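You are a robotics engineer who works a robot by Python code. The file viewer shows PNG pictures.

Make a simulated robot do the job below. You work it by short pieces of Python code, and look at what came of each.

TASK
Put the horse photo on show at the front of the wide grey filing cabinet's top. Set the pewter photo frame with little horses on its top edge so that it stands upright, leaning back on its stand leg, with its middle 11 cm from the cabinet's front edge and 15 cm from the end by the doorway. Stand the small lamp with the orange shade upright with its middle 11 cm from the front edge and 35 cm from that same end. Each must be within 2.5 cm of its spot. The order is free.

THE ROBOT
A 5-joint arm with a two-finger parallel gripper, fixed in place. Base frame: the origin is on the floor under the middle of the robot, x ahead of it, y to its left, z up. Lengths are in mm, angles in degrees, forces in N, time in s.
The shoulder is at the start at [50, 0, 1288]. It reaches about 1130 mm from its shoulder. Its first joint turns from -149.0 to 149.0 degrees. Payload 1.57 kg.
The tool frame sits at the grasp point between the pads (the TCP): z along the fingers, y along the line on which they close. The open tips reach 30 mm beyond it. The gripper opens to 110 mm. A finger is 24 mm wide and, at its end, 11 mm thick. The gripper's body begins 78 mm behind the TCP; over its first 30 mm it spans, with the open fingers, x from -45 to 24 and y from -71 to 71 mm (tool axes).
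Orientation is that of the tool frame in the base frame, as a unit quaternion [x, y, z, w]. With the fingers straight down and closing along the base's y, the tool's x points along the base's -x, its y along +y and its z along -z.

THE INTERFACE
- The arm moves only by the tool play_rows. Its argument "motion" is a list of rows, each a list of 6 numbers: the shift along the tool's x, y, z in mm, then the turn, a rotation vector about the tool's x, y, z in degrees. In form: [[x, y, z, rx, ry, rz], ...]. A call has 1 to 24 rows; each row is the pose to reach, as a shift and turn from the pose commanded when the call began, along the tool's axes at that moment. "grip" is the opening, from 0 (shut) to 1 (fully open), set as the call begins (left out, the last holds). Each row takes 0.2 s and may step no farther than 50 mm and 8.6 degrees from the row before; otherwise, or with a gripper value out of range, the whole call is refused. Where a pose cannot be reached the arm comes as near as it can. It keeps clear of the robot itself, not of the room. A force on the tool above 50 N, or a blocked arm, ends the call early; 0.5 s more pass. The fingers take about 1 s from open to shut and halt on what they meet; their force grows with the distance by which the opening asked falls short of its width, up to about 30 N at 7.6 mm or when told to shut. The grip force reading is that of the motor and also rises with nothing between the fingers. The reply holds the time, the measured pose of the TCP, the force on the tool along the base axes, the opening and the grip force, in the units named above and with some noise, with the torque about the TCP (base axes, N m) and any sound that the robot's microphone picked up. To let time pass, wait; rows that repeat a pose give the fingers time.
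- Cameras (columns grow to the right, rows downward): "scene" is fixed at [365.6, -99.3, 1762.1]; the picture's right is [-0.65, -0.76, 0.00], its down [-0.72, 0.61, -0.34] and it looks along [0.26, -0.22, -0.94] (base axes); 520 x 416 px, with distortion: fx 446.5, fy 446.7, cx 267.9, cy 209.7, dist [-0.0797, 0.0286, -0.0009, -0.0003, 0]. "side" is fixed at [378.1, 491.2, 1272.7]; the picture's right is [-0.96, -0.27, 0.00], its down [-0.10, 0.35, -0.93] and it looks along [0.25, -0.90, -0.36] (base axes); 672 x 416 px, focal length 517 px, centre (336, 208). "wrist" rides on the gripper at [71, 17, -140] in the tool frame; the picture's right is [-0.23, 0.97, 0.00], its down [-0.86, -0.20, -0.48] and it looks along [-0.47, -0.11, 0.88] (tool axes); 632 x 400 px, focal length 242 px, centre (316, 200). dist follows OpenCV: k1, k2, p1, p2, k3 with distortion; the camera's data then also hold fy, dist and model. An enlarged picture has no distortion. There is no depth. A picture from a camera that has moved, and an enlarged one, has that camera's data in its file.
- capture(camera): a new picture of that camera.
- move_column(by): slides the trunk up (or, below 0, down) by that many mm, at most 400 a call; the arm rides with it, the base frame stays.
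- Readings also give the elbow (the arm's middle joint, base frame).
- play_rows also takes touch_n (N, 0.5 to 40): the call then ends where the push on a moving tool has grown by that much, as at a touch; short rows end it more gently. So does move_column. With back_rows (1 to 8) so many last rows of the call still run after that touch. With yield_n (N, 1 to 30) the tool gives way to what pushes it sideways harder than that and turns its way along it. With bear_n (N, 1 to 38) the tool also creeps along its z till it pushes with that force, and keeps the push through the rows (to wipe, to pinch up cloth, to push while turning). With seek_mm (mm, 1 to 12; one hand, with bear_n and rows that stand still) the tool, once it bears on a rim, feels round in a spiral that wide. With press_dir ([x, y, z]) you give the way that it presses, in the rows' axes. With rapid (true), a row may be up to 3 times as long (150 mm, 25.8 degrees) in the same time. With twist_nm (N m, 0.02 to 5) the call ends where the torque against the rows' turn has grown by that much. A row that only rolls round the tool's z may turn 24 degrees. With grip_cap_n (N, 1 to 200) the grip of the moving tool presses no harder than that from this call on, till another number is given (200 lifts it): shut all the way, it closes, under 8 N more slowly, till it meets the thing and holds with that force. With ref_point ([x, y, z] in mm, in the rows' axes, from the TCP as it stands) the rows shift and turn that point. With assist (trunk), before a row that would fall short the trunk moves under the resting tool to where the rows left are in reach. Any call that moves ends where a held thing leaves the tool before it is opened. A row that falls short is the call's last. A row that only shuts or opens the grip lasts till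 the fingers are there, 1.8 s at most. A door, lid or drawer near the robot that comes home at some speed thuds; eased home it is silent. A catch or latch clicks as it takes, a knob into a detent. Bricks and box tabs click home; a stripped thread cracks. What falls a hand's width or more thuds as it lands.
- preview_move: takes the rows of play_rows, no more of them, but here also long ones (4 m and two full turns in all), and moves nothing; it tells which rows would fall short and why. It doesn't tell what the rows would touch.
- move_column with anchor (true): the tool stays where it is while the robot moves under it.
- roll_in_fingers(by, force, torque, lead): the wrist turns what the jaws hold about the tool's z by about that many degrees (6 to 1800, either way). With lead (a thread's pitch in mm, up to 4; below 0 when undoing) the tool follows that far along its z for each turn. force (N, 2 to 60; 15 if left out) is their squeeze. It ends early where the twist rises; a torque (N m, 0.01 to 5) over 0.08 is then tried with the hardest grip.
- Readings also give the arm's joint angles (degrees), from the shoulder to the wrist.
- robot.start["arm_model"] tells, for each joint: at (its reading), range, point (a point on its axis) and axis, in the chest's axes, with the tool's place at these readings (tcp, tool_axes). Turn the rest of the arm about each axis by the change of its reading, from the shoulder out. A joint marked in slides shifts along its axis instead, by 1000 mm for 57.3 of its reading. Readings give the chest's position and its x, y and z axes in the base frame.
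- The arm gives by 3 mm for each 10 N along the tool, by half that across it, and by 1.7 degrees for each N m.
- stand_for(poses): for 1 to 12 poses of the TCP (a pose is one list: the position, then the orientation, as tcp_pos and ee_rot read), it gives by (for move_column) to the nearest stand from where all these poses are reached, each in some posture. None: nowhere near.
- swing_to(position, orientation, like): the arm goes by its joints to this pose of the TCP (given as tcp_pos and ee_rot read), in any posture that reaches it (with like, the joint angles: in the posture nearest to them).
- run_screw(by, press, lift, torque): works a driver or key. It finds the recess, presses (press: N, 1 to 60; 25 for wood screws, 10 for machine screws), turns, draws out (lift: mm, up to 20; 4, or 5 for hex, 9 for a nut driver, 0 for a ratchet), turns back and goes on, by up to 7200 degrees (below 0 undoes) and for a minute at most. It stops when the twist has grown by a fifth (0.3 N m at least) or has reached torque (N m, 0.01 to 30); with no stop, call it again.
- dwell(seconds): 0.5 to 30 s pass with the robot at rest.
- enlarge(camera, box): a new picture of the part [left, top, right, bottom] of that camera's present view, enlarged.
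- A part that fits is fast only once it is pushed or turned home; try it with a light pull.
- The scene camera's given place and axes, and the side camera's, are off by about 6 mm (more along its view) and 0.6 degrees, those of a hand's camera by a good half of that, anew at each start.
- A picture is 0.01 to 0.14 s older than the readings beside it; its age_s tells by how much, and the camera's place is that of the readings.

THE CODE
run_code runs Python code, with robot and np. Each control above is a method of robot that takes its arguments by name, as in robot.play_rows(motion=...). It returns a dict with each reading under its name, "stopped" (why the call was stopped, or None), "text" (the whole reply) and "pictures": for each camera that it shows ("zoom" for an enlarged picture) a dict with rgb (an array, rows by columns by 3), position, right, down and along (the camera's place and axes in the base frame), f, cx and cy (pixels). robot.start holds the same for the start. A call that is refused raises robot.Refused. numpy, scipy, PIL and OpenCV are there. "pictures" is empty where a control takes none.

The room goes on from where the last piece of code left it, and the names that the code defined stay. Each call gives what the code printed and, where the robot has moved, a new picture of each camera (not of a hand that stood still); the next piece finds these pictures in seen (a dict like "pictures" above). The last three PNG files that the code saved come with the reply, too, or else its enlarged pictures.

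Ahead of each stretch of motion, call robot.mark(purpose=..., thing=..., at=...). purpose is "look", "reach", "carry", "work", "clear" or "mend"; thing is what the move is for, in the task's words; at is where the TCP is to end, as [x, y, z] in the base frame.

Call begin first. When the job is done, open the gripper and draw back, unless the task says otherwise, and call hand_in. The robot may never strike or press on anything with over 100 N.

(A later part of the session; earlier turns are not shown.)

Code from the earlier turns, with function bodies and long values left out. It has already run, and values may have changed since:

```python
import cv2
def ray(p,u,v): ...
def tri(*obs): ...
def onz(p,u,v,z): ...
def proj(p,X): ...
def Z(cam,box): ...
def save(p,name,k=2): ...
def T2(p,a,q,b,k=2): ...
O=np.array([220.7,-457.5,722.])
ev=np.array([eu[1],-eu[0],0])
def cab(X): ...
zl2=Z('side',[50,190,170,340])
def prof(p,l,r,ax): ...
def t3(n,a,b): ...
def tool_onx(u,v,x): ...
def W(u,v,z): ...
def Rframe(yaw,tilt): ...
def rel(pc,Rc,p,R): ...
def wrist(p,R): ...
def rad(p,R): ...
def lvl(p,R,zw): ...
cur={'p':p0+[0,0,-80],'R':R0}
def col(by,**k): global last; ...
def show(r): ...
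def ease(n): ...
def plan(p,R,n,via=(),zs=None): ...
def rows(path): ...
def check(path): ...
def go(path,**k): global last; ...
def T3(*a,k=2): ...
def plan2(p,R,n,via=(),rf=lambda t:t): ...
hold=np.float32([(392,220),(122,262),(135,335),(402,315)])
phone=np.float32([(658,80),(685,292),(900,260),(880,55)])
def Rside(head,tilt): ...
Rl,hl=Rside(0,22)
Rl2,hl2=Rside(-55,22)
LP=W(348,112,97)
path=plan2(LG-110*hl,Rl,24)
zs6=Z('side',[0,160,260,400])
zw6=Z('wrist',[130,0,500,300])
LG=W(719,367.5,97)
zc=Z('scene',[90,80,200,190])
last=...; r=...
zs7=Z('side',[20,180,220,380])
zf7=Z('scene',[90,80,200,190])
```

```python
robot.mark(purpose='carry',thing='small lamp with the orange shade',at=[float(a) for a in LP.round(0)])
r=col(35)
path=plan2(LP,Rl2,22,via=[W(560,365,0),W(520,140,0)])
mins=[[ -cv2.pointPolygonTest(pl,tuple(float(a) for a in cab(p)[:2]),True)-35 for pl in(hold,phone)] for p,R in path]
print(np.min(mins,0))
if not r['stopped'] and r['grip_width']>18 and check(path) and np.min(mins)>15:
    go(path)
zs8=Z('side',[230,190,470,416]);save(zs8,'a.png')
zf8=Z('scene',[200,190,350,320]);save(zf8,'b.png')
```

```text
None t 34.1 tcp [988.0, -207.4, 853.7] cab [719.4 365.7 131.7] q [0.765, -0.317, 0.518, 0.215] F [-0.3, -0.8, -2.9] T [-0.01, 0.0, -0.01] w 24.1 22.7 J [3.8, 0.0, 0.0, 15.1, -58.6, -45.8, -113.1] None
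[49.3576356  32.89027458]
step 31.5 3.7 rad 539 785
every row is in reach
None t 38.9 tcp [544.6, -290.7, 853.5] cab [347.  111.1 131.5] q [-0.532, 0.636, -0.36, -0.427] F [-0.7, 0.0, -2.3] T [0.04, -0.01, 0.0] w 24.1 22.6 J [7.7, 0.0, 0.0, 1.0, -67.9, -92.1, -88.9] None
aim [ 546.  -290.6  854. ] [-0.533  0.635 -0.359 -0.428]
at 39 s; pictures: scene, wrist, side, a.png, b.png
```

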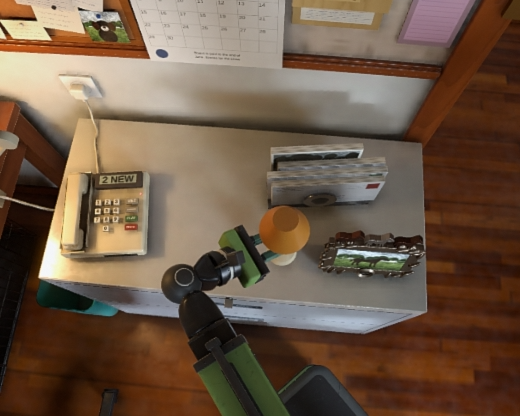

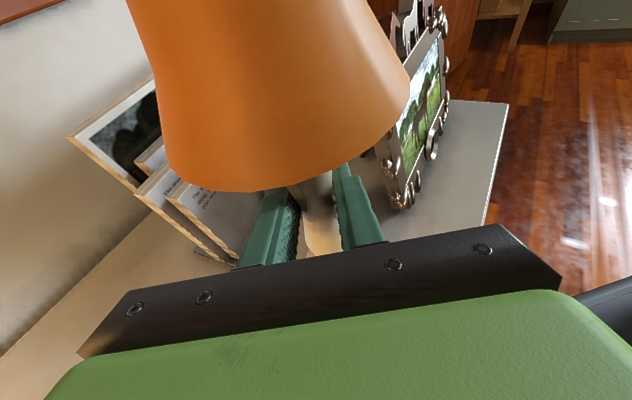

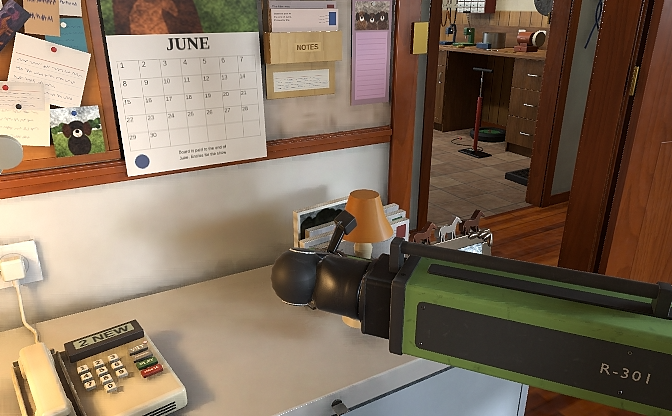

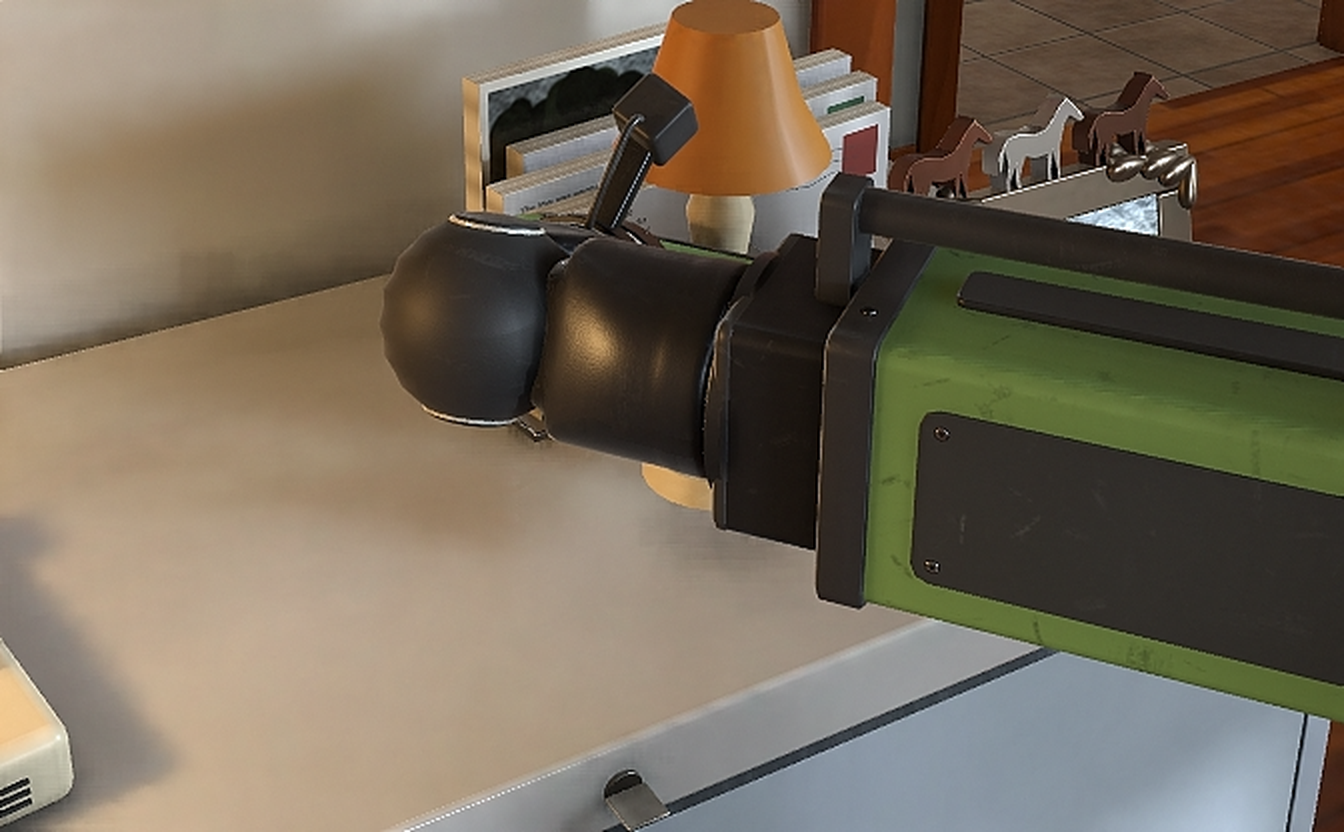

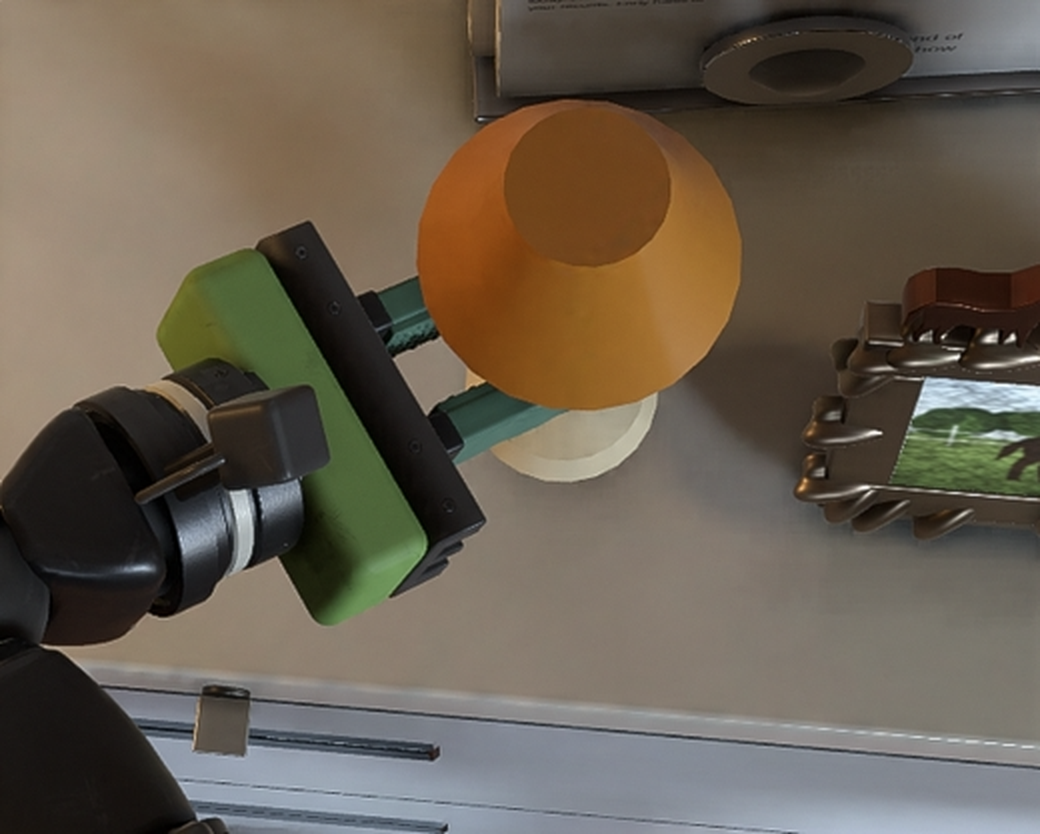

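```python
print('top',cab(T3((zf8,(587,186)),(zs8,(725,15)))[0]),'base',cab(onz(zf8,560/2,388/2,753)))
r=col(-35.5,touch_n=5)
```

```text
top [345.7 110.4 267.6] base [345.2 110.5  31. ]
the force on the tool changed by as much as was asked; the commanded pose is now the measured one t 42.1 tcp [544.8, -290.6, 819.0] cab [347.2 111.2  97. ] q [-0.532, 0.636, -0.36, -0.427] F [0.1, -0.7, -3.1] T [-0.02, 0.0, -0.01] w 24.1 22.6 J [7.7, 0.0, 0.0, 1.0, -67.9, -92.1, -88.9] None
at 42 s; pictures: scene, wrist, side
```

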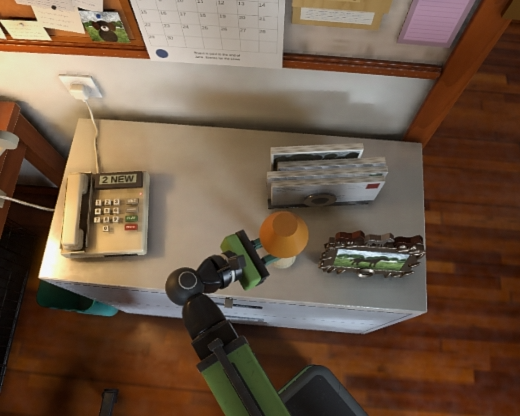

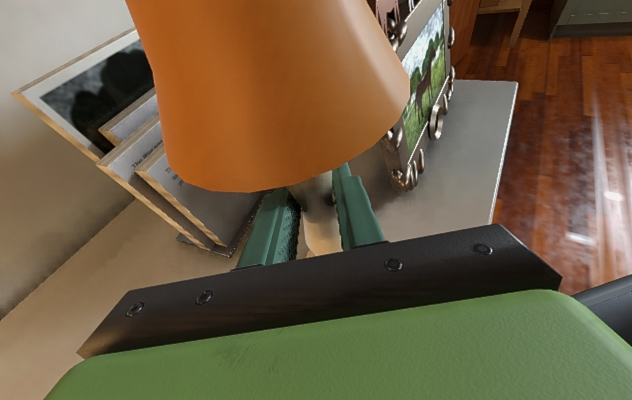

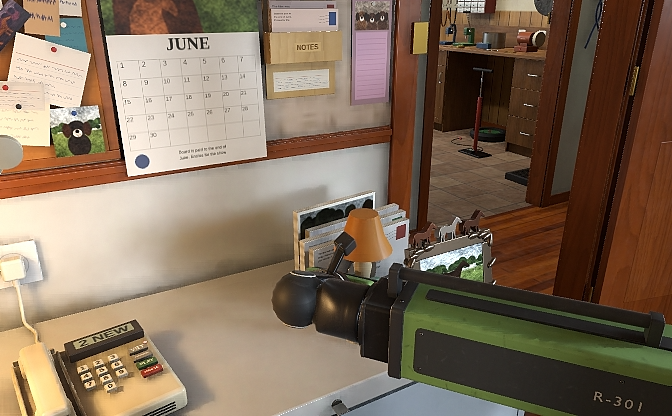

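```python
cur['p']=np.array(last['tcp_pos'])
end=cur['p']-150*hl2
robot.mark(purpose='clear',thing='small lamp with the orange shade',at=[float(a) for a in end.round(0)])
path=plan2(end,Rl2,7)
if check(path):
    r=robot.play_rows(motion=[[0,0,0,0,0,0]],grip=0.7);last=r;show(r)
    if r['grip_width']>60: go(path)
zs9=Z('side',[290,180,560,400]);save(zs9,'a.png')
zf9=Z('scene',[240,170,440,325]);save(zf9,'b.png')
```

```text
step 31.9 0.0 rad 538 564
every row is in reach
None t 42.9 tcp [544.6, -290.7, 818.6] cab [347.  111.1  96.6] q [-0.533, 0.637, -0.36, -0.425] F [0.3, 0.9, 0.2] T [0.01, 0.0, 0.02] w 77.0 0.0 J [7.8, 0.0, 0.0, 1.0, -67.7, -92.0, -88.9] None
None t 44.8 tcp [571.0, -142.0, 820.3] cab [470.8  24.6  98.3] q [-0.533, 0.637, -0.36, -0.426] F [-0.2, 0.2, 0.4] T [0.0, 0.01, 0.0] w 77.0 0.1 J [-7.6, 0.0, 0.0, 2.6, -67.0, -106.2, -83.0] None
aim [ 570.8 -142.9  819. ] [-0.533  0.635 -0.359 -0.428]
at 45 s; pictures: scene, wrist, side, a.png, b.png
```

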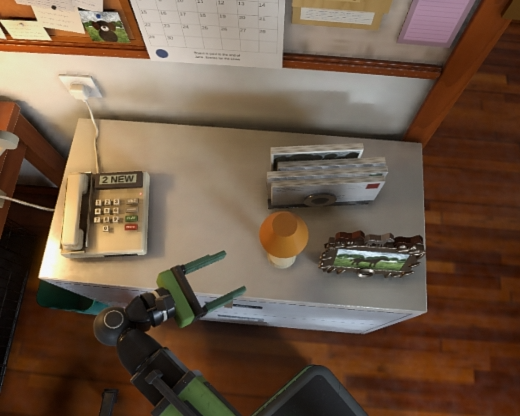

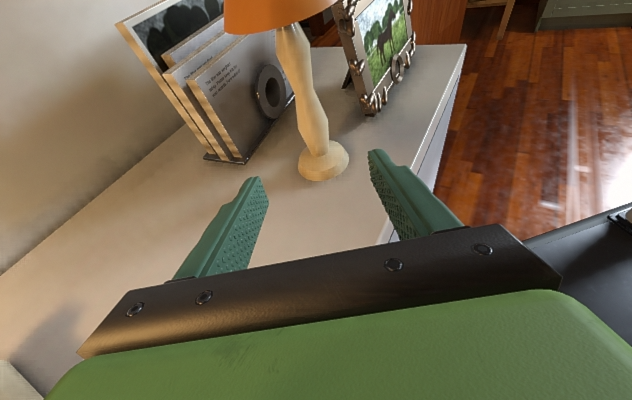

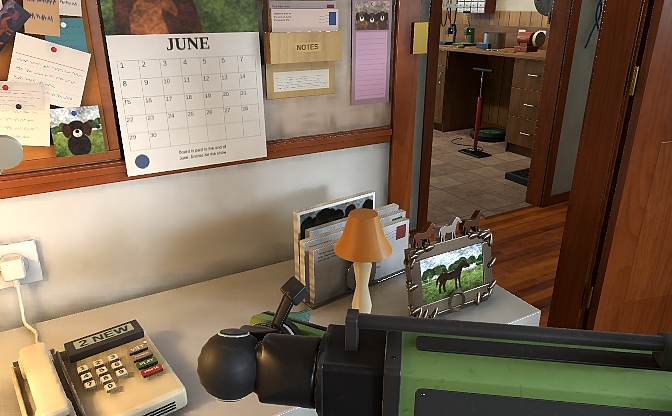

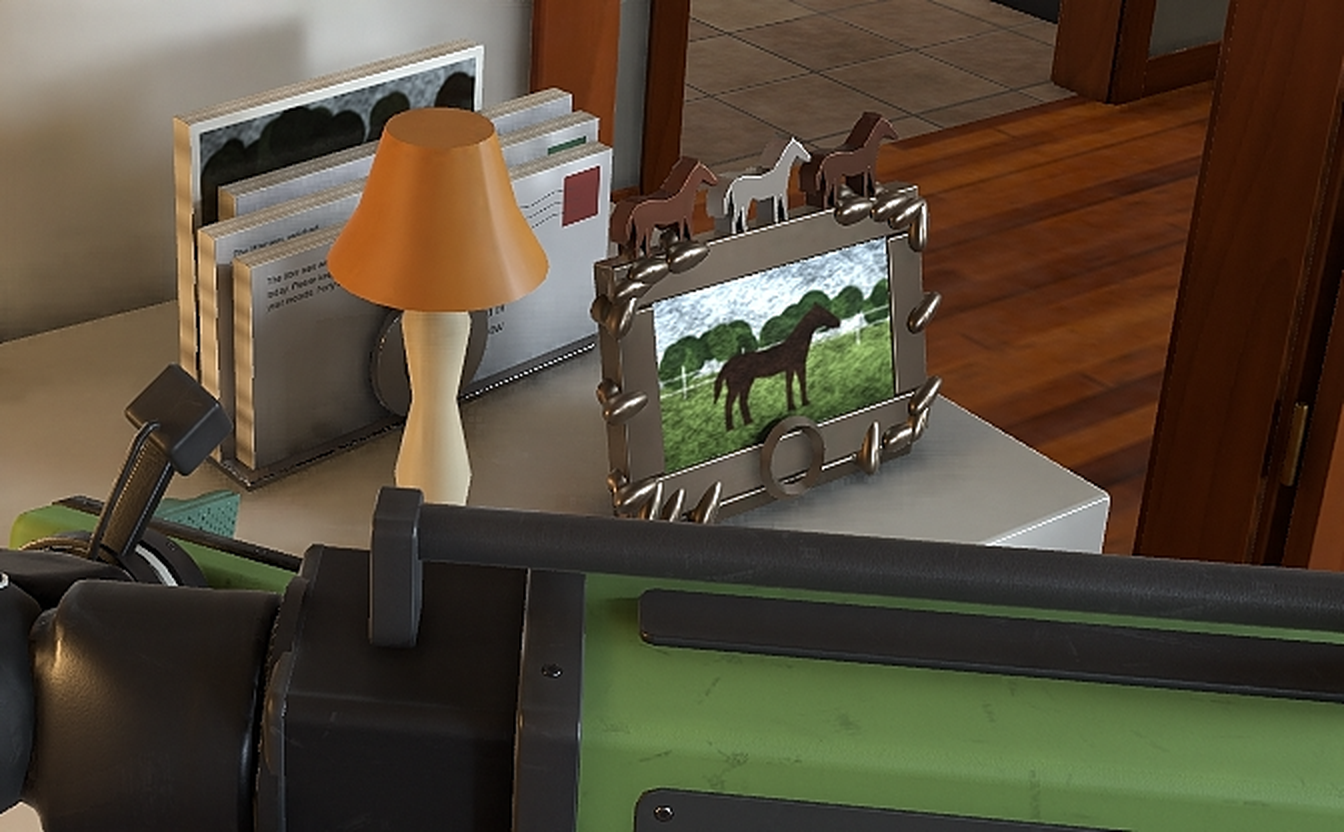

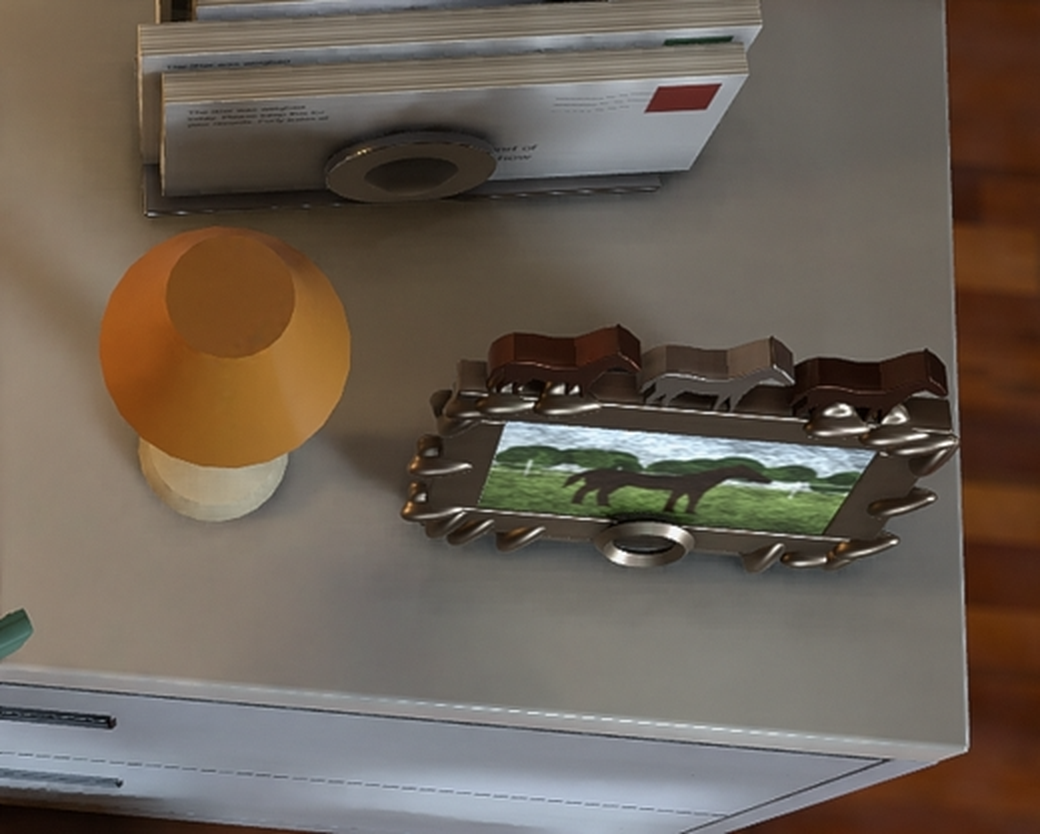

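```python
c0=cab(T2(zf9,(968,748),zs9,(1108,497))[0]);print('corner',c0,'front edge',cab(onz(zf9,200/2,679/2,722+c0[2])))
print('lamp top',cab(T2(zf9,(231,296),zs9,(441,127))[0])-c0,'base',cab(onz(zf9,213/2,449/2,722+c0[2]))-c0)
Q=[cab(T2(zf9,a,zs9,b)[0])-c0 for a,b in(((505,421),(652,303)),((876,451),(887,237)),((825,533),(893,397)),((477,507),(666,474)))]
print(np.round(Q,1),np.mean(Q,0),'lean',np.degrees(np.arctan2(*(Q[0]+Q[1]-Q[2]-Q[3])[1:])))
```

```text
corner [-1.6  2.1 -4.3] front edge [342.5   3.5  -4.3]
lamp top [347.3 108.7 237.4] base [345.8 108.4   0. ]
[[228.9  99.9 125.5]
 [ 76.1  99.2 126.1]
 [ 73.2  84.4  37.9]
 [227.8  82.8  38.7]] [151.5    91.575  82.05 ] lean 10.33077476625283
at 45 s; pictures: none, as the robot has not moved
```

Request:
hand_in()

```text
Handed in.
```

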